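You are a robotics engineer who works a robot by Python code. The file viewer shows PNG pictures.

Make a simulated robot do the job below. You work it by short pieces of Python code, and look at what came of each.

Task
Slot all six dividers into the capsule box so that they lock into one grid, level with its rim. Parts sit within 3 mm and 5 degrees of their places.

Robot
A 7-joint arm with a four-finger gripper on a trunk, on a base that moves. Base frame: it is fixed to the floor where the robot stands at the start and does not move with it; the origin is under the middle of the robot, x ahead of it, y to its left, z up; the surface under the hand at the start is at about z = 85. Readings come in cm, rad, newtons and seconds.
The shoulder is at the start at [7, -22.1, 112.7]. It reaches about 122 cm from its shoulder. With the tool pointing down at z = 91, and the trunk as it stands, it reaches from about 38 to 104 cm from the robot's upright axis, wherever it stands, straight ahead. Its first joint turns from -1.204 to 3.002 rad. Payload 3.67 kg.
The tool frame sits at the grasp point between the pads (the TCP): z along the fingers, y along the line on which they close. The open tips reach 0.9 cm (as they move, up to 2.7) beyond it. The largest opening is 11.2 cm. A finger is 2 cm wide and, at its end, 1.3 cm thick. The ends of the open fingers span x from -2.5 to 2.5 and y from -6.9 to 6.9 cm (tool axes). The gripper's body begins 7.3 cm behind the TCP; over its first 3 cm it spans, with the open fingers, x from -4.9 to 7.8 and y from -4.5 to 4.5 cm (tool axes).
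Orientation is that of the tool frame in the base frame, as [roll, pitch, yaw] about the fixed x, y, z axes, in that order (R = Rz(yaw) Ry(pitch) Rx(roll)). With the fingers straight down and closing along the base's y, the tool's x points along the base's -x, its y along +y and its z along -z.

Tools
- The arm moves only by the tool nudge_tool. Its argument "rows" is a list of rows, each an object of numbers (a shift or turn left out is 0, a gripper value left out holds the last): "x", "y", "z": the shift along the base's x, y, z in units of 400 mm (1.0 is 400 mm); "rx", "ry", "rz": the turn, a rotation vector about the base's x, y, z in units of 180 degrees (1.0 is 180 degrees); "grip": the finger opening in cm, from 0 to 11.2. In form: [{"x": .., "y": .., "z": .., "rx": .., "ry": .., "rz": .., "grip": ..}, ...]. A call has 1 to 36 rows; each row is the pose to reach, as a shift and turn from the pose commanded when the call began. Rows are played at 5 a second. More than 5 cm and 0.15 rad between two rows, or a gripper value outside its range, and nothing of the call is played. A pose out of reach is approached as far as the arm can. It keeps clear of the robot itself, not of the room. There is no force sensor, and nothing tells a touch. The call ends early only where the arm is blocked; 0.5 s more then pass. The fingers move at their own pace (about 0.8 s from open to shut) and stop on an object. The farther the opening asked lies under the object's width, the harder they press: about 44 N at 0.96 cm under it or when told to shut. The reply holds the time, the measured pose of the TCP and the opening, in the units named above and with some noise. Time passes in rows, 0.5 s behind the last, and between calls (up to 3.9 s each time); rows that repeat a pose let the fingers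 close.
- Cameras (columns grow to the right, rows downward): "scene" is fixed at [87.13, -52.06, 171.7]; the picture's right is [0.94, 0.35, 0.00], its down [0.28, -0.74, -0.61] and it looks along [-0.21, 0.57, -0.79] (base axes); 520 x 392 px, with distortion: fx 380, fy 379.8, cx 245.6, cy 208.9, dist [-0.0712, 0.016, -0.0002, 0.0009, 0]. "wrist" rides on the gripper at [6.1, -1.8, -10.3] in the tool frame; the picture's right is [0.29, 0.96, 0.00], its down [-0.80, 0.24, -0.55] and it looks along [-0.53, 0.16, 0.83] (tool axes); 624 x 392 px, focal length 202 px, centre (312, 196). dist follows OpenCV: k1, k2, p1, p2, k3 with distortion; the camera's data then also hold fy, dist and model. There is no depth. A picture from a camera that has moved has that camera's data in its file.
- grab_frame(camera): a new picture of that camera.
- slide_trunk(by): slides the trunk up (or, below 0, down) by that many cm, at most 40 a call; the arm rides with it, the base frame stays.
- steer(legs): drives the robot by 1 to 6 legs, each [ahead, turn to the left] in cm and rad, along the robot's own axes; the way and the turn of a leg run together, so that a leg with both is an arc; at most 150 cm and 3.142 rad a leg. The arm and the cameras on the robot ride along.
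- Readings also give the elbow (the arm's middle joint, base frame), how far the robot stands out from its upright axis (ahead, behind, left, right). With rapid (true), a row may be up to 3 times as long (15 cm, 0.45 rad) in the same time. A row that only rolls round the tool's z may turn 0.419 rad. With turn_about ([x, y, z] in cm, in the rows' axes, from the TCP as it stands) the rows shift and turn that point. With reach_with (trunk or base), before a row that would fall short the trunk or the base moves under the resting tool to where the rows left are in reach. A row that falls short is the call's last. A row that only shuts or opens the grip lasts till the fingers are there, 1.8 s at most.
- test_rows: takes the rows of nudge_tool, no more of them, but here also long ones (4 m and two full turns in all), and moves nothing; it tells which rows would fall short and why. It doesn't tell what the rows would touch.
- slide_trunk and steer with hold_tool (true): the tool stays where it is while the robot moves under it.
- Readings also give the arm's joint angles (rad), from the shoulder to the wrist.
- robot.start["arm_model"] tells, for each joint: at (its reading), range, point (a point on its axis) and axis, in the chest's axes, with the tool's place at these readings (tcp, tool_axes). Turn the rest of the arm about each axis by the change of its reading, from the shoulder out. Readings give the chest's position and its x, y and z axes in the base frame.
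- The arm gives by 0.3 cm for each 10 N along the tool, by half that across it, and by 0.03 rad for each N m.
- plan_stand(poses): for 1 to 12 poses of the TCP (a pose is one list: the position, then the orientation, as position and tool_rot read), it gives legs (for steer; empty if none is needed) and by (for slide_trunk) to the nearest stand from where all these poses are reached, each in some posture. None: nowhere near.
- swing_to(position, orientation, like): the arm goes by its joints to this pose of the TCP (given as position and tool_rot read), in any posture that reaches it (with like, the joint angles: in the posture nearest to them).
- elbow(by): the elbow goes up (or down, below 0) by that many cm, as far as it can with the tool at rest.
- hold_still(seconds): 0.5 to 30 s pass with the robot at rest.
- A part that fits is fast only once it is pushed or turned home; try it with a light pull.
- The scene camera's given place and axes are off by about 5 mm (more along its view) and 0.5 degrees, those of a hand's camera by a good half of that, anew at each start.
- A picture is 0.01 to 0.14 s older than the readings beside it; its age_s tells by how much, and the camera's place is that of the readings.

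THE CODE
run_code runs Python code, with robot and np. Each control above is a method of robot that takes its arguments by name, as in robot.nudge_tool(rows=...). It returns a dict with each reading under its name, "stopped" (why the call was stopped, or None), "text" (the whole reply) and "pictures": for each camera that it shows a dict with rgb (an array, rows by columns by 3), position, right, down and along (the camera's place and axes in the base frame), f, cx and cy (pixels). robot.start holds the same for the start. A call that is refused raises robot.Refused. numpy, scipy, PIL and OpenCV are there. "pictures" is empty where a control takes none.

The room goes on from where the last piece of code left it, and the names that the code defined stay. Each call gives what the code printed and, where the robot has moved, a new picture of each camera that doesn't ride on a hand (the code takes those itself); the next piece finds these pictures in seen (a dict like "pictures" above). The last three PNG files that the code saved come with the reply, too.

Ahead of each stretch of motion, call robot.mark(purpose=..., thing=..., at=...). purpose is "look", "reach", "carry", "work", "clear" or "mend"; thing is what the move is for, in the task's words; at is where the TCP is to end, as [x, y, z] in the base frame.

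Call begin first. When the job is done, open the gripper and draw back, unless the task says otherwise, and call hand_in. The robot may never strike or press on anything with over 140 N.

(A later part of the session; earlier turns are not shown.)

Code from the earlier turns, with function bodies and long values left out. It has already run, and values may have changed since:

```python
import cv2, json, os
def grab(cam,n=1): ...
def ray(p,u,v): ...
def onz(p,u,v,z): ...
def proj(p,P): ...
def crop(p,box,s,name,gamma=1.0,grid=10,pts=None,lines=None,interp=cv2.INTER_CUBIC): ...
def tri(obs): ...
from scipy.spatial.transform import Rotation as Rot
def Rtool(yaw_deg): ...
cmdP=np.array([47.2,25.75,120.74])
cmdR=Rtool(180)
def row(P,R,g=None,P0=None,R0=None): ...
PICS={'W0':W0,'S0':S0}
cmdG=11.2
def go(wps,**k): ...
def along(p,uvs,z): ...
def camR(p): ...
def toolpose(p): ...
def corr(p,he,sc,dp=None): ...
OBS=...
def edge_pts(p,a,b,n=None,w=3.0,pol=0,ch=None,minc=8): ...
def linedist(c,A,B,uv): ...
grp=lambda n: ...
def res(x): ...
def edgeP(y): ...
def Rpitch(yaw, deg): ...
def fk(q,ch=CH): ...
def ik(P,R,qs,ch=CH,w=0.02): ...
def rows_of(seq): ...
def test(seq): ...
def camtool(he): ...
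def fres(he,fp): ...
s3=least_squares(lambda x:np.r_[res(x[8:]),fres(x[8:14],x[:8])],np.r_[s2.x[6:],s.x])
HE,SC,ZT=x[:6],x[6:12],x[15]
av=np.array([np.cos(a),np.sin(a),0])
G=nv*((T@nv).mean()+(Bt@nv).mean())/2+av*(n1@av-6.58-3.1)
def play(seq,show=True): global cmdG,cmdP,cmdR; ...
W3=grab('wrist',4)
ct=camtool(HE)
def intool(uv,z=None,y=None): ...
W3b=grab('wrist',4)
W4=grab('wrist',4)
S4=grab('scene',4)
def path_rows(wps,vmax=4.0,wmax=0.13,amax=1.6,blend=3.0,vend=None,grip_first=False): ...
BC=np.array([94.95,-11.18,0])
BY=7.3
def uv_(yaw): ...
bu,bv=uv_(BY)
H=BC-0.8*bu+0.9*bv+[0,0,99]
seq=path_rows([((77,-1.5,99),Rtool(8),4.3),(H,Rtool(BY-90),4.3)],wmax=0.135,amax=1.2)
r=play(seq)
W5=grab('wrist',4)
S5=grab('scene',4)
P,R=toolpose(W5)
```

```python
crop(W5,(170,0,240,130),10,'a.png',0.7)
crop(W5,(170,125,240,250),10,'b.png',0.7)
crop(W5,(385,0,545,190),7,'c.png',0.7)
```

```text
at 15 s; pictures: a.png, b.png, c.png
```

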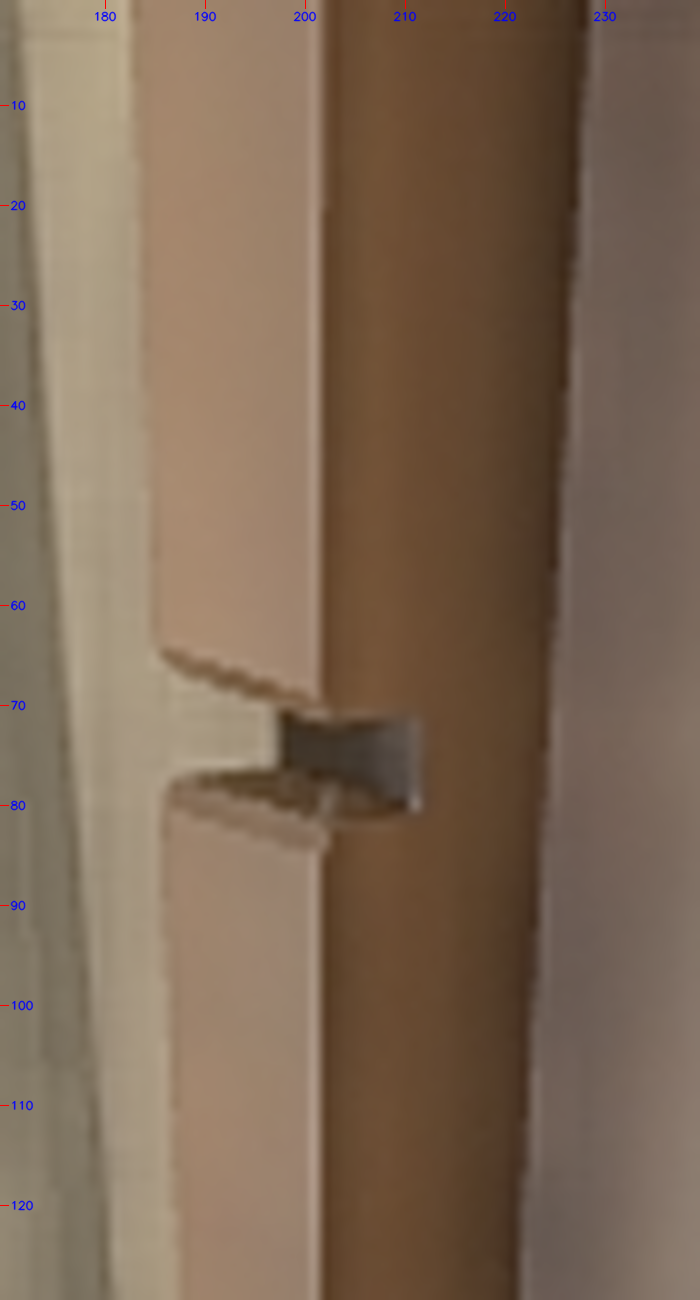

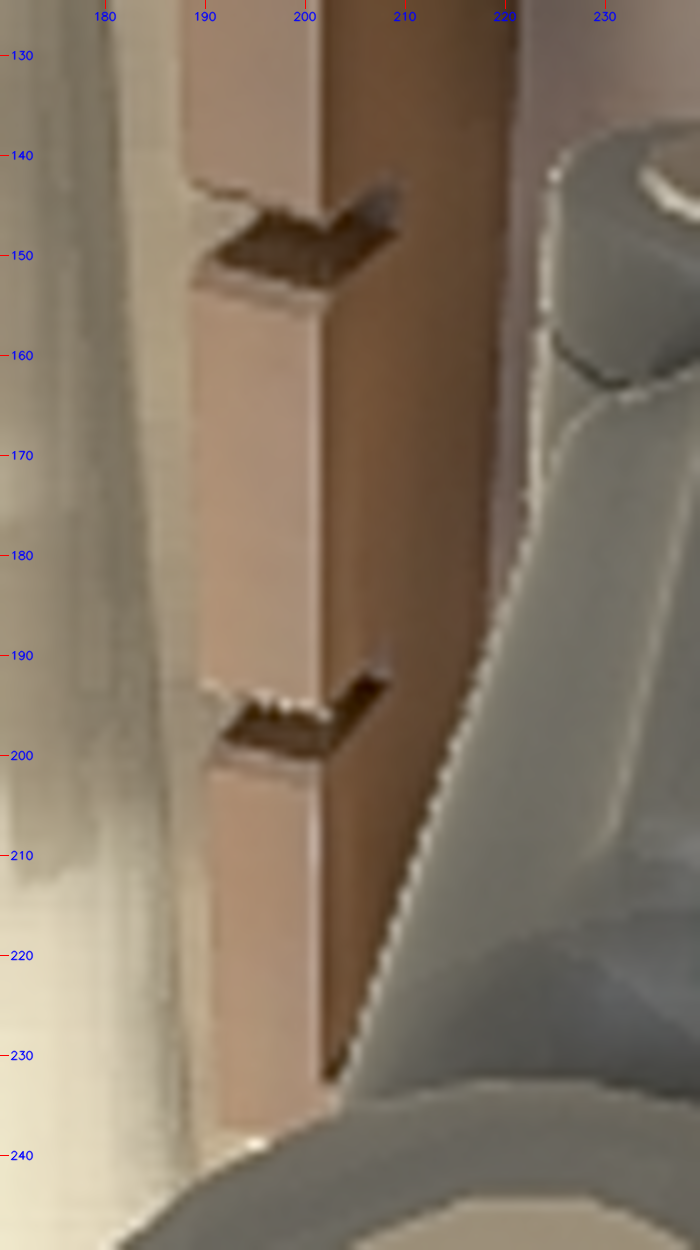

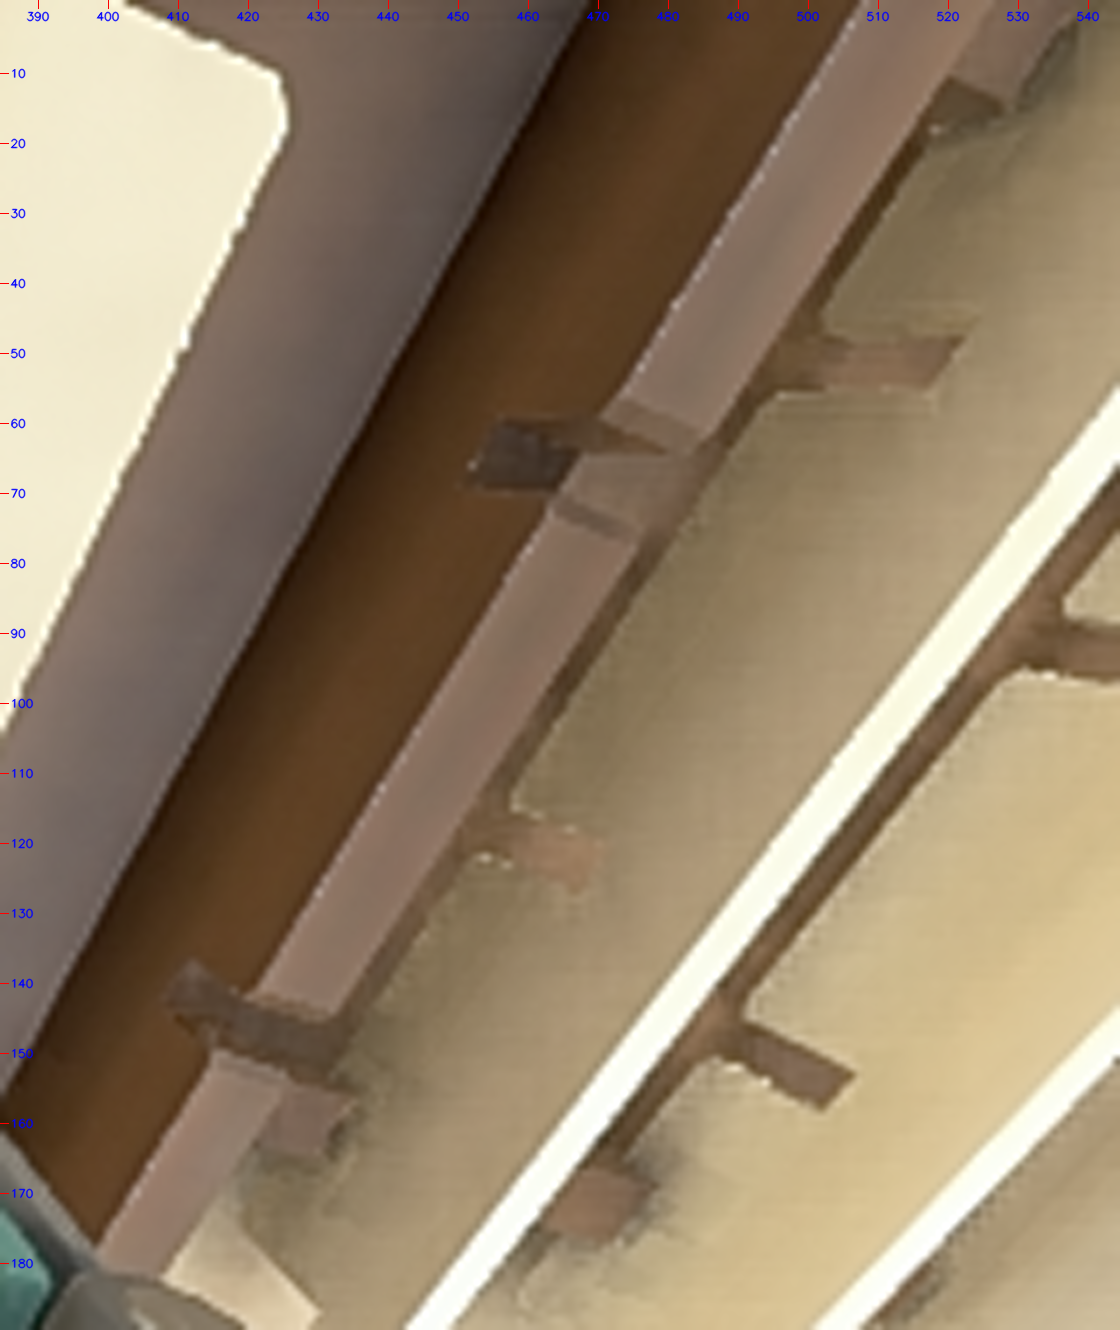

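```python
crop(W5,(295,220,375,285),12,'a.png',0.7)
crop(W4,(420,205,610,340),7,'b.png',0.7)
crop(W3,(460,240,624,392),7,'c.png',0.7)
```

```text
at 15 s; pictures: a.png, b.png, c.png
```

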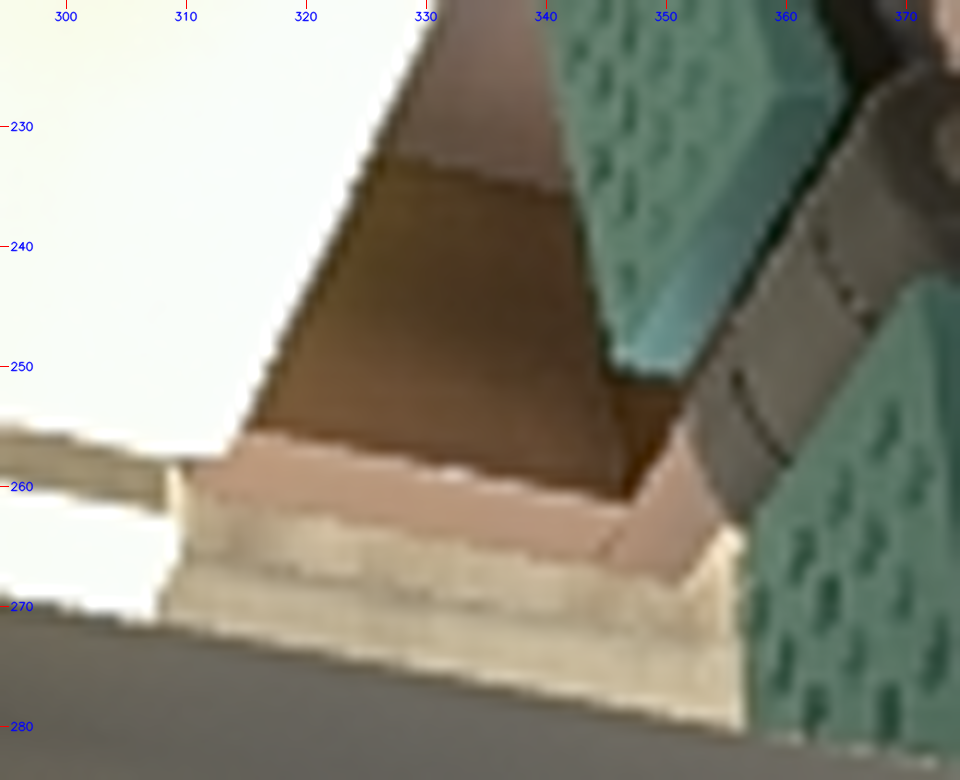

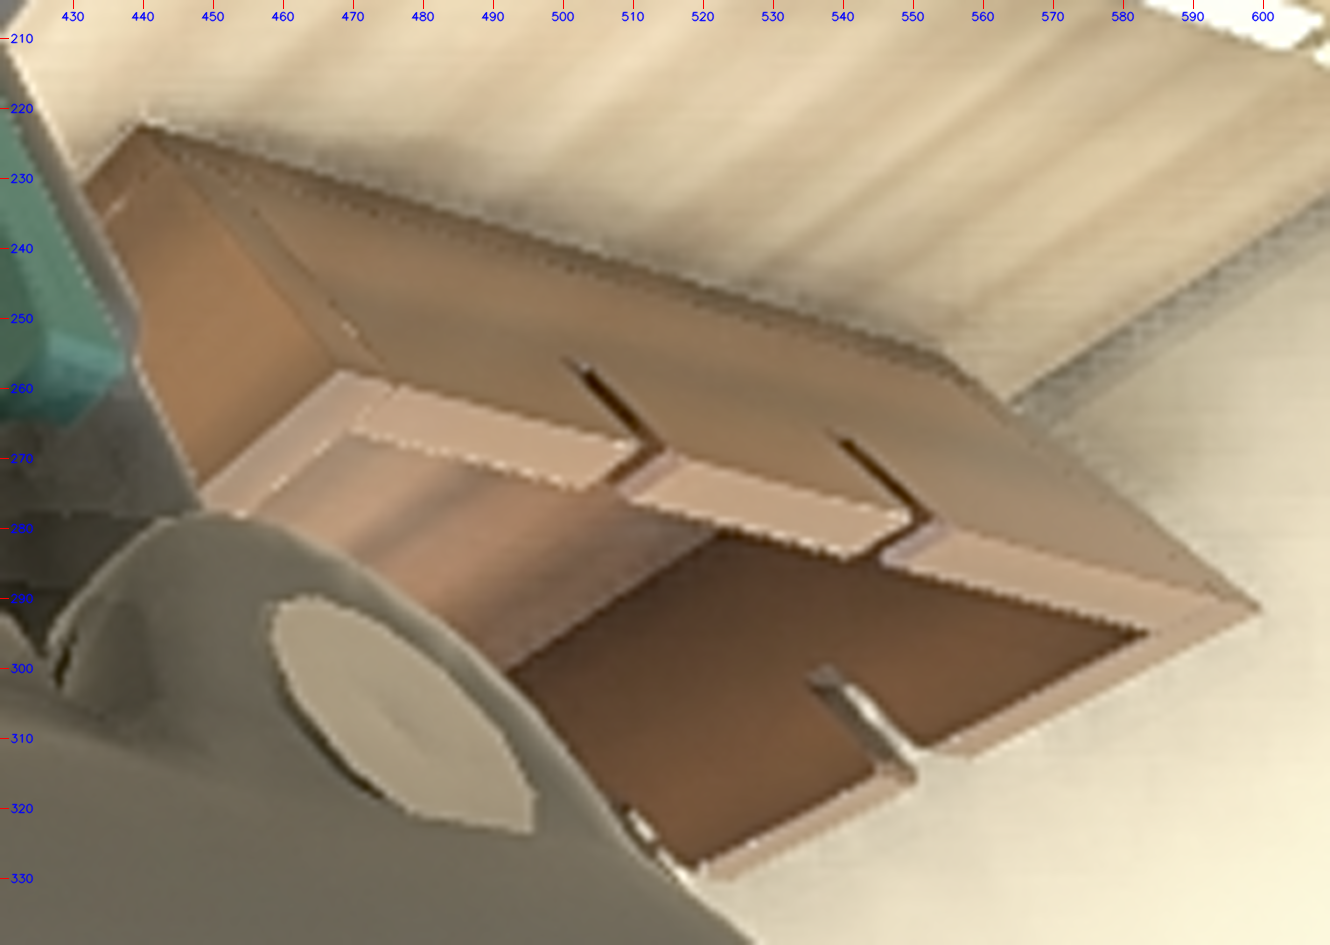

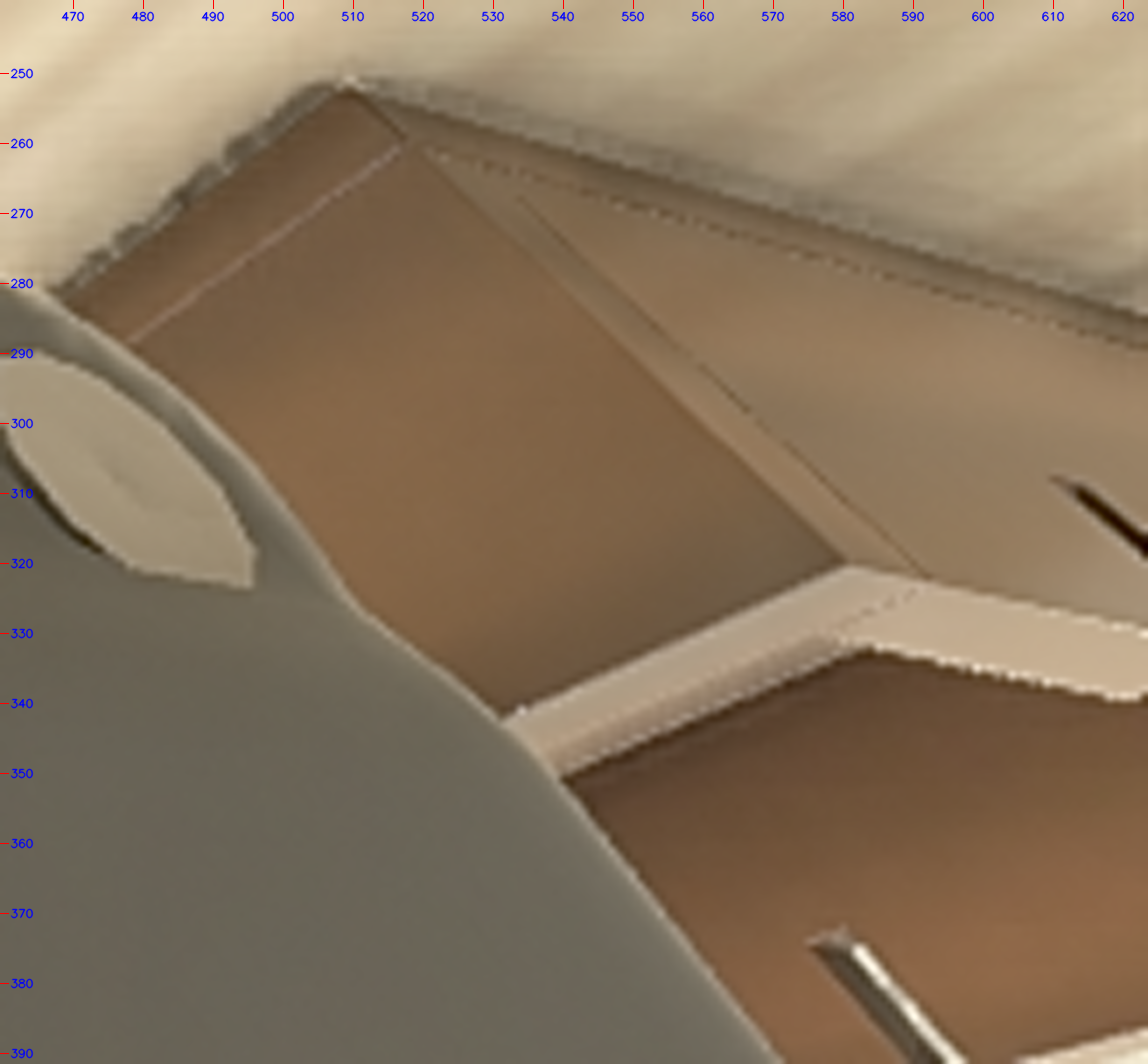

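```python
src=r'''
PAR={}; PRI={}
def par(n,v,sd=None,mu=None):
    PAR[n]=float(v)
    if sd is not None: PRI[n]=(float(v if mu is None else mu),sd)
def pose_par(n,vals,sds):
    for k,v,sd in zip(('x','y','z','rx','ry','rz'),vals,sds): par(n+k,v,sd)
def Rz(d): a=np.radians(d); return np.array([[np.cos(a),-np.sin(a),0],[np.sin(a),np.cos(a),0],[0,0,1]])
def Rxy(a,b): return Rot.from_rotvec(np.radians([a,b,0])).as_matrix()
def vec(p,n): return np.array([p[n+k] for k in ('x','y','z','rx','ry','rz')])
def cam_of(p,key):
    pic=PICS[key]
    return corr(pic,vec(p,'he'),vec(p,'sc'),vec(p,'d'+key) if 'd'+key+'x' in p else None)
def tool_of(p,key):
    P,R=toolpose(PICS[key]); c=np.array(PICS[key]['position'])
    if 'd'+key+'x' in p:
        d=vec(p,'d'+key); dR=Rot.from_rotvec(np.radians(d[3:])).as_matrix(); P=c+d[:3]+dR@(P-c); R=dR@R
    return P,R
# geometry in local frames; z=0 is the top
def box_geo(p):
    W,L,wt,D,nw,nd,ch=p['W']/2,p['L']/2,p['wt'],p['D'],p['bnw']/2,p['nd'],p['bch']; Hb=p['boxz']-p['zt']
    nu=[p['nu1'],p['nu2']]; nv=[p['nv%d'%i] for i in (1,2,3,4)]; E=[];B=[]
    for ax,half,other,ns in ((1,W,L,nv),(0,L,W,nu)):
        mk=(lambda a,c,z:(c,a,z)) if ax==1 else (lambda a,c,z:(a,c,z))
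        for sg in (-1,1):
            o,i=sg*half,sg*(half-wt)
            for c,ext in ((o,other),(i,other-wt)):
                cut=[-ext]+[x for n in ns for x in (n-nw-ch,n+nw+ch)]+[ext]
                for k in range(0,len(cut),2): E.append((mk(cut[k],c,0),mk(cut[k+1],c,0)))
                for n in ns:
                    for s_ in (-1,1): E.append((mk(n+s_*nw,c,-ch),mk(n+s_*nw,c,-nd)))
                    E.append((mk(n-nw,c,-nd),mk(n+nw,c,-nd)))
            for n in ns:
                for s_ in (-1,1):
                    E.append((mk(n+s_*(nw+ch),o,0),mk(n+s_*(nw+ch),i,0))); E.append((mk(n+s_*nw,o,-ch),mk(n+s_*nw,i,-ch))); E.append((mk(n+s_*nw,o,-nd),mk(n+s_*nw,i,-nd)))
            E.append((mk(-other+wt,i,-D),mk(other-wt,i,-D))); E.append((mk(-other,o,-Hb),mk(other,o,-Hb)))
            cut=[-other]+[x for n in ns for x in (n-nw,n+nw)]+[other]
            for k in range(0,len(cut),2):
                B.append((mk(cut[k],o,-ch),mk(cut[k+1],i,-Hb))); B.append((mk(cut[k]+(ch if k else 0),o,0),mk(cut[k+1]-(ch if k<len(cut)-2 else 0),i,-ch-0.1)))
            B.append((mk(-other,o,-nd),mk(other,i,-Hb)))
    for a in (-1,1):
        for b in (-1,1): E.append(((a*W,b*L,0),(a*W,b*L,-Hb)))
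    B.append(((-W,-L,-D),(W,L,-Hb)))
    return np.array(E),np.array(B)
def div_geo(p,kind):
    # x along the length: long: wide bay at -x (box v); short: as box u
    t,H,he,nw,ch=p['t']/2,p['H'],p['eh'],p['dnw']/2,p['dch']
    if kind=='long': ns=[p['nv%d'%i] for i in (1,2,3,4)]; L=p['Ll']/2; Lb=p['Lbl']/2
    else: ns=[p['nu1'],p['nu2']]; L=p['Ls']/2; Lb=p['Lbs']/2
    E=[];B=[]; zc,ze=(0,-H) if kind=='long' else (-H,0); sg=-1 if kind=='long' else 1; zn=zc+sg*p['dnd']
    Lc,Le=(L,Lb) if kind=='long' else (Lb,L)
    for y in (-t,t):
        cut=[-Lc]+[x for n in ns for x in (n-nw-ch,n+nw+ch)]+[Lc]
        for k in range(0,len(cut),2): E.append(((cut[k],y,zc),(cut[k+1],y,zc)))
        E.append(((-Le,y,ze),(Le,y,ze)))
        for n in ns:
            for s_ in (-1,1): E.append(((n+s_*nw,y,zc+sg*ch),(n+s_*nw,y,zn)))
            E.append(((n-nw,y,zn),(n+nw,y,zn)))
        for s_ in (-1,1):
            E.append(((s_*L,y,0),(s_*L,y,-he))); E.append(((s_*L,y,-he),(s_*Lb,y,-he))); E.append(((s_*Lb,y,-he),(s_*Lb,y,-H)))
    for s_ in (-1,1):
        E.append(((s_*L,-t,0),(s_*L,t,0)))
        for n in ns:
            E.append(((n+s_*(nw+ch),-t,zc),(n+s_*(nw+ch),t,zc))); E.append(((n+s_*nw,-t,zc+sg*ch),(n+s_*nw,t,zc+sg*ch)))
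    cut=[-Lb]+[x for n in ns for x in (n-nw,n+nw)]+[Lb]
    for k in range(0,len(cut),2):
        B.append(((cut[k],-t,zc+sg*ch),(cut[k+1],t,ze))); B.append(((cut[k]+(ch if k else 0),-t,zc),(cut[k+1]-(ch if k<len(cut)-2 else 0),t,zc+sg*(ch+0.1))))
    B.append(((-Lb,-t,zn),(Lb,t,ze)))
    for s_ in (-1,1): B.append(((s_*(Lb-0.2),-t,0),(s_*L,t,-he)))
    return np.array(E),np.array(B)
OBJ={}  # name: (kind, frame, base rotation)
def obj_pose(p,n,key):
    kind,frame,Rb=OBJ[n]; v=vec(p,n); R=Rb@Rz(v[5])@Rxy(v[3],v[4]); P=v[:3]
    if frame=='tool':
        Pt,Rt=tool_of(p,key); return Pt+Rt@P,Rt@R
    if frame=='box':
        Pt,Rt=obj_pose(p,'box',key); return Pt+Rt@P,Rt@R
    return P,R
def geo(p,kind): return box_geo(p) if kind=='box' else div_geo(p,kind)
def hits(o,X,P,R,Bs,shr=0.03,eps=0.12):
    ol=(o-P)@R; Xl=(X-P)@R; d=Xl-ol; Ln=np.linalg.norm(d,axis=1); d=np.where(np.abs(d)<1e-9,1e-9,d); h=np.zeros(len(X),bool)
    for b in Bs:
        lo=b.min(0)+shr; hi=b.max(0)-shr
        if (hi<=lo).any(): continue
        t0=(lo-ol)/d; t1=(hi-ol)/d; tn=np.minimum(t0,t1).max(1); tf=np.maximum(t0,t1).min(1)
        h|=(tn<tf)&(tf>0)&(tn<1-0.01/Ln)
    return h
BODY=np.array([(40,392),(105,305),(130,283),(158,269),(182,241),(205,229),(235,229),(258,241),(268,262),(420,288),(440,274),(470,277),(495,296),(515,322),(545,346),(582,392)],np.int32)
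BM=np.zeros((392,624),np.uint8); cv2.fillPoly(BM,[BODY],1)
VIEW={}  # key: dict(objs=[], block=[], w=grip, mask=[polys])
MEAS={}
def visible(p,key,X,uv,c):
    V=VIEW[key]; Hh,Ww=PICS[key]['rgb'].shape[:2]
    ok=(uv[:,0]>4)&(uv[:,0]<Ww-5)&(uv[:,1]>4)&(uv[:,1]<Hh-5)&((X-c['position'])@c['along']>1)
    for n in V['objs']+V.get('block',[]):
        P,R=obj_pose(p,n,key); ok&=~hits(c['position'],X,P,R,geo(p,OBJ[n][0])[1])
    M=np.zeros((Hh,Ww),np.uint8)
    if key[0]=='W':
        M|=BM; w=V['w']/2; P,R=tool_of(p,key); zt_=2.7 if w<3.2 else 2.7-(w-3.2)*0.65
        Bs=[]
        for s_ in (-1,1):
            Bs+=[((-2.7,s_*(w-0.1),-0.8),(2.7,s_*(w+1.6),zt_+0.15)),((-2.7,s_*(w-0.1),-3.6),(2.7,s_*(w+2.4),0)),((-2.7,s_*min(w+0.3,2),-8),(2.7,s_*max(w+2,3.9),-3))]
        ok&=~hits(c['position'],X,P,R,np.array(Bs),shr=0)
    for poly in V.get('mask',[]): cv2.fillPoly(M,[np.array(poly,np.int32)],1)
    ii=np.clip(np.round(uv).astype(int),0,[Ww-1,Hh-1]); ok&=M[ii[:,1],ii[:,0]]==0
    return ok
def measure(key,w=2.5,step=2.5,minc=7,sep=2.3):
    p=PAR; c=cam_of(p,key); im=PICS[key]['rgb'].astype(np.float32); S=[]
    for n in VIEW[key]['objs']+VIEW[key].get('block',[]):
        P,R=obj_pose(p,n,key); E=geo(p,OBJ[n][0])[0]@R.T+P
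        for j,(a,b) in enumerate(E):
            ts=np.linspace(0,1,61); Xs=a+ts[:,None]*(b-a); front=(Xs-c['position'])@c['along']>2
            if front.sum()<3: continue
            ts=ts[front]; uv=proj(c,Xs[front]); sl=np.r_[0,np.cumsum(np.linalg.norm(np.diff(uv,axis=0),axis=1))]
            if sl[-1]<2: continue
            m=int(min(max(1,(sl[-1]-3)/step),400)); ss=sl[-1]/2+(np.arange(m)-(m-1)/2)*step
            for t_ in np.interp(ss,sl,ts): S.append((n,j,t_,a+t_*(b-a),(b-a)/np.linalg.norm(b-a),sl[-1]))
    X=np.array([s_[3] for s_ in S]); Dd=np.array([s_[4] for s_ in S]); uv=proj(c,X); T=proj(c,X+0.01*Dd)-uv; T/=np.linalg.norm(T,axis=1)[:,None]+1e-12; N=np.stack([-T[:,1],T[:,0]],1)
    ok=visible(p,key,X,uv,c); idx=np.where(ok)[0]; out=[]; ids=np.array([hash((s_[0],s_[1])) for s_ in S])
    ts=np.arange(-w-1.5,w+1.501,0.25)
    for i in idx:
        if S[i][0] not in VIEW[key]['objs'] or S[i][5]<4: continue
        d=uv[idx]-uv[i]; dn=d@N[i]; dt=d@T[i]
        near=(ids[idx]!=ids[i])&(np.abs(dt)<step*0.8)&(np.abs(T[idx]@T[i])>0.8)&(np.abs(dn)<2*w)
        ww=w
        if near.any():
            g=np.abs(dn[near]).min()
            if g<sep: continue
            ww=min(w,g/2)
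        G=uv[i]+ts[None,:,None]*N[i]+np.linspace(-1,1,5)[:,None,None]*T[i]
        pr=cv2.remap(im,G[...,0].astype(np.float32),G[...,1].astype(np.float32),cv2.INTER_LINEAR,borderMode=cv2.BORDER_REPLICATE).mean(0)
        gr=pr[4:]-pr[:-4]; tt=ts[2:-2]; sc=np.linalg.norm(gr,axis=1)/np.sqrt(3)
        k=np.argmax(np.where(np.abs(tt)<=ww,sc,-1))
        if sc[k]<minc or sc[k]<sc[k-1] or sc[k]<sc[k+1]: continue
        sg=gr@gr[k]/np.linalg.norm(gr[k]); lo,hi=max(k-4,0),min(k+5,len(gr)); wt=np.clip(sg[lo:hi]-0.4*sg[k],0,None)
        off=(wt@tt[lo:hi])/wt.sum()
        out.append((S[i][0],S[i][1],S[i][2],uv[i]+N[i]*off,N[i],np.sign(gr[k].sum())))
    MEAS[key]={}
    for n in VIEW[key]['objs']:
        o=[x for x in out if x[0]==n]
        if o:
            j=np.array([x[1] for x in o]); cnt=np.bincount(j)[j]
            MEAS[key][n]=(j,np.array([x[2] for x in o]),np.array([x[3] for x in o]),np.array([x[4] for x in o]),np.array([x[5] for x in o]),1/np.sqrt(1+cnt/8))
PTS=[] # (key,obj,fn(p)->local point,uv,sd)
EXTRA=[]
def view_res(p,key,G,raw=False):
    c=cam_of(p,key); r=[]
    for n,(j,t_,uv,N,pol,wt) in MEAS.get(key,{}).items():
        P,R=obj_pose(p,n,key); E=G(OBJ[n][0])[j]; X=(E[:,0]+t_[:,None]*(E[:,1]-E[:,0]))@R.T+P
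        d=((proj(c,X)-uv)*N).sum(1)-pol*p['bias'+key[0]]
        r.append(d if raw else np.sign(d)*np.sqrt(np.log1p((d/0.5)**2))*0.5/0.3*wt)
    for k,n,fn,uv,sd in PTS:
        if k==key and not raw:
            P,R=obj_pose(p,n,key); r.append((proj(c,P+R@np.array(fn(p)))[0]-uv)/sd)
    return np.concatenate(r) if r else np.zeros(0)
def solve(keys,free=None,iters=6,verbose=False):
    names_=[n for n in PAR if (free is None or free(n)) and not (n in PRI and PRI[n][1]==0)]
    def blocks(p,which=None):
        cache={}
        def G(kind):
            if kind not in cache: cache[kind]=geo(p,kind)[0]
            return cache[kind]
        return {k:view_res(p,k,G) for k in (which if which is not None else keys)}
    def rest(p): return np.concatenate([[(p[n]-PRI[n][0])/PRI[n][1] for n in names_ if n in PRI]]+[f(p) for f in EXTRA])
    dep={}
    for n in names_:
        own=[k for k in PICS if n[:-1]=='d'+k or n[:-2]=='d'+k]
        ob=[o for o in OBJ if o!='box' and n in [o+x for x in ('x','y','z','rx','ry','rz')]]
        dep[n]=[k for k in keys if k in own] if own else ([k for k in keys if ob[0] in VIEW[k]['objs']] if ob else keys)
    for it in range(iters):
        b=blocks(PAR); r0=np.concatenate([b[k] for k in keys]+[rest(PAR)]); J=np.zeros((len(r0),len(names_)))
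        for i,n in enumerate(names_):
            q=dict(PAR); q[n]+=1e-4; bb=dict(b); bb.update(blocks(q,dep[n])); J[:,i]=(np.concatenate([bb[k] for k in keys]+[rest(q)])-r0)/1e-4
        A=J.T@J+1e-6*np.eye(len(names_)); dx=-np.linalg.solve(A,J.T@r0); st=1
        while st>0.01:
            q=dict(PAR); q.update({n:PAR[n]+st*d for n,d in zip(names_,dx)}); b=blocks(q); r1=np.concatenate([b[k] for k in keys]+[rest(q)])
            if r1@r1<=r0@r0: PAR.update(q); break
            st/=2
        if r0@r0-r1@r1<0.05: break
    SD.update(zip(names_,np.sqrt(np.diag(np.linalg.inv(A)))))
SD={}
def show(*pre): print('; '.join('%s %.2f±%.2f'%(n,PAR[n],SD.get(n,0)) for n in PAR if n.startswith(pre) and not (n in PRI and PRI[n][1]==0)))
def stats(keys):
    for k in keys:
        d=view_res(PAR,k,lambda kind:geo(PAR,kind)[0],raw=True); print(k,len(d),'med %.2f'%np.median(np.abs(d)) if len(d) else '',end=' | ')
    print()
def overlay(key,box,s,name,gamma=0.8):
    c=cam_of(PAR,key); L=[]
    for n in VIEW[key]['objs']:
        P,R=obj_pose(PAR,n,key)
        for a,b in geo(PAR,OBJ[n][0])[0]@R.T+P:
            X=a+np.linspace(0,1,max(3,int(np.linalg.norm(b-a)*3)))[:,None]*(b-a); uv=proj(c,X); ok=visible(PAR,key,X,uv,c)
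            L+=[(uv[i],uv[i+1]) for i in range(len(X)-1) if ok[i] and ok[i+1]]
    pts=[u for m in MEAS.get(key,{}).values() for u in m[2]]
    crop(PICS[key],box,s,name,gamma,grid=20,lines=L,pts=pts if s>3 else None)
def add_view(key,objs,w=None,block=(),mask=()):
    VIEW[key]=dict(objs=list(objs),block=list(block),w=w,mask=list(mask))
    if key[0]=='W' and 'd'+key+'x' not in PAR: pose_par('d'+key,[0]*6,[0.06]*3+[0.1]*3)
'''
open('fit.py','w').write(src); exec(src)
pose_par('he',HE,[0.3]*6); pose_par('sc',SC,[0.6]*6)
for n in PRI: PRI[n]=(0.,PRI[n][1])
par('biasW',0,0.3);par('biasS',0,0.3);par('zt',84.92,0.3)
OBJ['box']=('box','world',np.eye(3)); pose_par('box',[94.95,-11.18,90.72,0,0,7.3],[2,2,1,0,0,3])
for n,v,sd in [('W',21.4,1),('L',32.7,1),('wt',1.2,.3),('D',5.0,.4),('bnw',0.72,.1),('nd',2.0,.3),('bch',0.2,.05),('nu1',-4.1,1),('nu2',2.05,1),('nv1',-8.8,1),('nv2',-2.2,1),('nv3',4.0,1),('nv4',9.8,1),
 ('t',0.6,.1),('H',4.95,.15),('eh',2,.3),('dnw',0.7,.1),('dch',0.2,.05),('dnd',2.5,.2),('Ll',32.6,.5),('Lbl',30.1,.5),('Ls',21.3,.5),('Lbs',18.8,.5)]: par(n,v,sd)
OBJ['A_']=('long','world',np.eye(3)); pose_par('A_',[87.11,13.7,89.8,0,0,8.2],[1,1,1,0,0,2])
OBJ['B_']=('long','world',np.eye(3)); pose_par('B_',[64.38,9.6,89.8,0,0,-79.0],[1,1,1,0,0,2])
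# flat in the hand: divider x = -tool x, divider z (up) = tool y
Rb=np.stack([[-1,0,0],np.cross([0,1,0],[-1,0,0]),[0,1,0]],1).astype(float); OBJ['Bf']=('long','tool',Rb); pose_par('Bf',[0.95,2.5,2.4,0,0,0],[1,.3,.3,2,2,2])
for n,a,b,fl in (('s1',(61.11,-12.22),(64.45,-33.6),0),('s2',(67.2,-11.3),(70.3,-32.7),0),('s3',(73.1,-10.5),(76.23,-31.94),0),('s4',(79.1,-9.7),(82.25,-31.11),0)):
    OBJ[n]=('short','world',np.eye(3)); pose_par(n,[(a[0]+b[0])/2,(a[1]+b[1])/2,90.6,0,0,98.4],[1,1,1,2,0,2])
f=lambda u,v,z:(lambda p:(eval(u,{},p),eval(v,{},p),eval(z,{},p)))
for k,u,v,z,uv in [('W5','W/2-wt','nv2-bnw/2','-nd',(211.7,71.2)),('W5','W/2-wt','nv2+bnw/2','-nd',(211.3,80.5)),('W5','W/2','nv2-bnw/2','-nd',(197.3,70.3)),
 ('W5','W/2-wt','nv2-bnw/2-bch','0',(201.5,69)),('W5','W/2-wt','nv2+bnw/2+bch','0',(201.5,84.5)),('W5','W/2','nv2-bnw/2-bch','0',(185,64)),('W5','W/2','nv2+bnw/2+bch','0',(186,80)),
 ('W5','W/2-wt','nv3-bnw/2-bch','0',(201.5,146.3)),('W5','W/2-wt','nv3+bnw/2+bch','0',(201.5,156)),('W5','W/2-wt','nv4-bnw/2-bch','0',(201.5,195.7)),('W5','W/2-wt','nv4+bnw/2+bch','0',(201.5,202.7)),
 ('W5','-W/2+wt','nv2-bnw/2-bch','0',(473,56)),('W5','-W/2+wt','nv2+bnw/2+bch','0',(462.5,72.5)),('W5','-W/2+wt','nv2-bnw/2','-nd',(456.5,59.3)),('W5','-W/2+wt','nv2+bnw/2','-nd',(451,69)),
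 ('W5','-W/2+wt','nv3-bnw/2-bch','0',(420,141.7)),('W5','-W/2+wt','nv3+bnw/2+bch','0',(414,151.3)),('W5','-W/2+wt','L/2-wt','0',(347,261.4)),('W5','-W/2','L/2','0',(351,268.3)),
 ('W4','-W/2','L/2','0',(468,257.5)),('W4','-W/2','L/2','zt-boxz',(439.7,222)),('W4','W/2','L/2','0',(600.3,291.5)),('W4','W/2-wt','L/2-wt','0',(584,295)),('W4','W/2','L/2','zt-boxz',(554,255)),
 ('W4','nu1','L/2','0',(514.2,268.7)),('W4','nu2','L/2','0',(552.8,279.2)),('W3','-W/2','L/2','0',(581,320.3)),('W3','-W/2','L/2','zt-boxz',(508.7,251.5)),('W3','-W/2+wt','L/2-wt','0',(583,331.7)),
 ('W2','W/2','L/2','0',(608,344)),('W1','W/2','L/2','0',(515,270.7)),('W0','-W/2','-L/2','0',(48.7,200.5)),('W0','W/2','-L/2','0',(88,258.5)),
 ('S0','-W/2','-L/2','0',(280.5,353.4)),('S0','W/2','-L/2','0',(383,375.5)),('S0','W/2','L/2','0',(386,243)),('S0','-W/2','L/2','0',(302,227.6)),
 ('S0','nu1','-L/2+wt/2','0',(312.2,357)),('S0','nu2','-L/2+wt/2','0',(342.2,363.3)),('S0','nu1','L/2-wt/2','0',(327.6,234.2)),('S0','nu2','L/2-wt/2','0',(351.6,238.9)),
 ('S0','-W/2+wt/2','nv1','0',(288.3,319.5)),('S0','-W/2+wt/2','nv2','0',(293,292.5)),('S0','-W/2+wt/2','nv3','0',(297.2,269)),('S0','-W/2+wt/2','nv4','0',(300.7,248.8))]:
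    PTS.append((k,'box',f(u,v,z),np.array(uv),0.7))
for o in 'AB':
    for n,u in ((o+'0','-Ll/2'),(o+'n1','nv1'),(o+'n2','nv2'),(o+'n3','nv3'),(o+'n4','nv4'),(o+'1','Ll/2')):
        for k,uv in OBS[n].items(): PTS.append((k,o+'_',f(u,'0','0'),np.array(uv),0.7))
fp=s3.x[:8].copy()
for i,v in enumerate(fp): par('fp%d'%i,v)
EXTRA.append(lambda p:fres(vec(p,'he'),np.array([p['fp%d'%i] for i in range(8)])))
EXTRA.append(lambda p:np.array([(p['A_z']-p['zt']-p['H'])/0.01,(p['B_z']-p['zt']-p['H'])/0.01]))
add_view('S0',['box','A_','B_'],block=['s4']); add_view('W0',['box','A_','B_'],11.2,block=['s4']); add_view('W1',['box','A_','B_'],4); add_view('W2',['box','A_'],3.1); add_view('W3',['box','A_'],7.2); add_view('W4',['box','A_','Bf'],5); add_view('W5',['box','Bf'],5)
KEYS=['S0','W0','W1','W2','W3','W4','W5']
import time; t0=time.time()
solve(KEYS); print(time.time()-t0); show('he','sc','zt','box','W','L','wt','n','A_','B_','H'); show('dW')
for it in range(3):
    for k in KEYS: measure(k,w=2.5 if it<2 else 1.5)
    solve(KEYS); stats(KEYS)
print(time.time()-t0); show(*[n for n in PAR if not n.startswith(('dW','s1','s2','s3','s4'))]); show('dW')
overlay('W5',(160,0,560,290),3.6,'a.png'); overlay('W4',(400,120,624,345),5,'b.png'); overlay('S0',(225,145,405,392),5,'c.png')
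```

```text
4.993834495544434
hex 0.23±0.04; hey -0.06±0.02; hez 0.53±0.07; herx -1.88±0.12; hery -1.18±0.08; herz 0.70±0.08; scx 7.63±0.38; scy -6.37±0.31; scz -1.22±0.39; scrx 2.86±0.23; scry -3.06±0.22; scrz -2.86±0.18; zt 85.91±0.09; boxx 95.15±0.07; boxy -12.06±0.07; boxz 92.00±0.08; boxrz 15.35±0.12; W 18.47±0.06; L 34.94±0.11; wt 0.24±0.03; nd 1.54±0.06; nu1 -2.90±0.08; nu2 2.69±0.08; nv1 -9.37±0.05; nv2 -2.87±0.05; nv3 2.74±0.05; nv4 8.47±0.07; H 4.11±0.07; Ll 32.65±0.12; Lbl 30.10±0.50; Ls 21.30±0.50; Lbs 18.80±0.50; A_x 87.22±0.09; A_y 13.50±0.06; A_z 90.02±0.09; A_rz 7.12±0.19; B_x 64.48±0.06; B_y 8.49±0.06; B_z 90.01±0.09; B_rz -78.81±0.22
dW0x -0.14±0.06; dW0y 0.05±0.06; dW0z -0.13±0.06; dW0rx -0.28±0.08; dW0ry 0.42±0.09; dW0rz 0.88±0.08; dW1x -0.08±0.05; dW1y 0.06±0.05; dW1z 0.00±0.05; dW1rx 0.11±0.09; dW1ry -0.08±0.08; dW1rz 0.70±0.08; dW2x 0.13±0.05; dW2y 0.10±0.05; dW2z 0.04±0.05; dW2rx -0.04±0.10; dW2ry -0.15±0.08; dW2rz 0.47±0.08; dW3x 0.02±0.06; dW3y -0.50±0.05; dW3z 0.44±0.05; dW3rx -0.28±0.10; dW3ry -0.51±0.09; dW3rz -0.55±0.09; dW4x -0.20±0.06; dW4y 0.02±0.05; dW4z 0.33±0.05; dW4rx -0.30±0.09; dW4ry 0.04±0.08; dW4rz 1.12±0.08; dW5x 0.19±0.06; dW5y 0.35±0.05; dW5z -0.72±0.05; dW5rx 0.33±0.09; dW5ry -0.14±0.09; dW5rz -3.87±0.08
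S0 87 med 0.93 | W0 29 med 0.76 | W1 408 med 0.15 | W2 294 med 0.19 | W3 46 med 0.85 | W4 308 med 0.33 | W5 133 med 0.28 | 
S0 94 med 1.14 | W0 28 med 0.43 | W1 426 med 0.14 | W2 297 med 0.17 | W3 53 med 0.99 | W4 334 med 0.31 | W5 152 med 0.27 | 
S0 67 med 0.57 | W0 26 med 0.34 | W1 422 med 0.14 | W2 280 med 0.15 | W3 38 med 0.69 | W4 317 med 0.23 | W5 142 med 0.24 | 
28.611125230789185
hex 0.17±0.03; hey -0.07±0.02; hez 0.51±0.06; herx -1.69±0.09; hery -1.06±0.08; herz 0.80±0.07; scx 7.47±0.34; scy -6.09±0.26; scz -1.14±0.30; scrx 2.68±0.18; scry -3.00±0.19; scrz -2.54±0.15; biasW 0.11±0.03; biasS -0.23±0.11; zt 86.00±0.08; boxx 95.16±0.06; boxy -12.08±0.06; boxz 92.03±0.07; boxrz 15.31±0.10; W 18.47±0.05; L 34.94±0.09; wt 0.27±0.01; D 4.77±0.03; bnw 0.40±0.03; nd 1.59±0.03; bch 0.25±0.02; nu1 -2.94±0.07; nu2 2.64±0.05; nv1 -9.29±0.04; nv2 -2.81±0.04; nv3 2.75±0.04; nv4 8.48±0.06; t 0.58±0.01; H 3.89±0.04; eh 1.54±0.04; dnw 0.64±0.02; dch 0.09±0.02; dnd 2.48±0.16; Ll 32.95±0.10; Lbl 29.24±0.44; Ls 21.30±0.50; Lbs 18.80±0.50; A_x 87.28±0.07; A_y 13.50±0.05; A_z 89.90±0.07; A_rz 7.69±0.09; B_x 64.52±0.04; B_y 8.59±0.05; B_z 89.90±0.07; B_rz -79.39±0.10; Bfx 0.68±0.07; Bfy 2.64±0.05; Bfz 2.96±0.14; Bfrx -0.84±1.32; Bfry 1.38±0.36; Bfrz -1.10±0.94; fp0 2.47±0.01; fp1 0.52±0.01; fp2 0.90±0.05; fp3 2.39±0.06; fp4 2.41±0.06; fp5 11.05±0.04; fp6 3.84±0.03; fp7 3.02±0.03
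dW0x -0.17±0.05; dW0y 0.06±0.05; dW0z -0.09±0.06; dW0rx -0.37±0.08; dW0ry 0.37±0.08; dW0rz 0.87±0.08; dW1x -0.10±0.05; dW1y 0.04±0.04; dW1z -0.04±0.05; dW1rx 0.19±0.08; dW1ry -0.10±0.07; dW1rz 0.86±0.06; dW2x 0.07±0.04; dW2y 0.01±0.04; dW2z 0.04±0.04; dW2rx -0.14±0.09; dW2ry -0.14±0.07; dW2rz 0.62±0.06; dW3x 0.04±0.05; dW3y -0.50±0.04; dW3z 0.47±0.04; dW3rx -0.31±0.09; dW3ry -0.55±0.07; dW3rz -0.56±0.08; dW4x -0.12±0.04; dW4y 0.10±0.04; dW4z 0.33±0.05; dW4rx -0.09±0.08; dW4ry -0.05±0.07; dW4rz 0.80±0.06; dW5x 0.21±0.05; dW5y 0.37±0.05; dW5z -0.75±0.04; dW5rx 0.40±0.08; dW5ry -0.16±0.09; dW5rz -3.86±0.08
at 15 s; pictures: a.png, b.png, c.png
```

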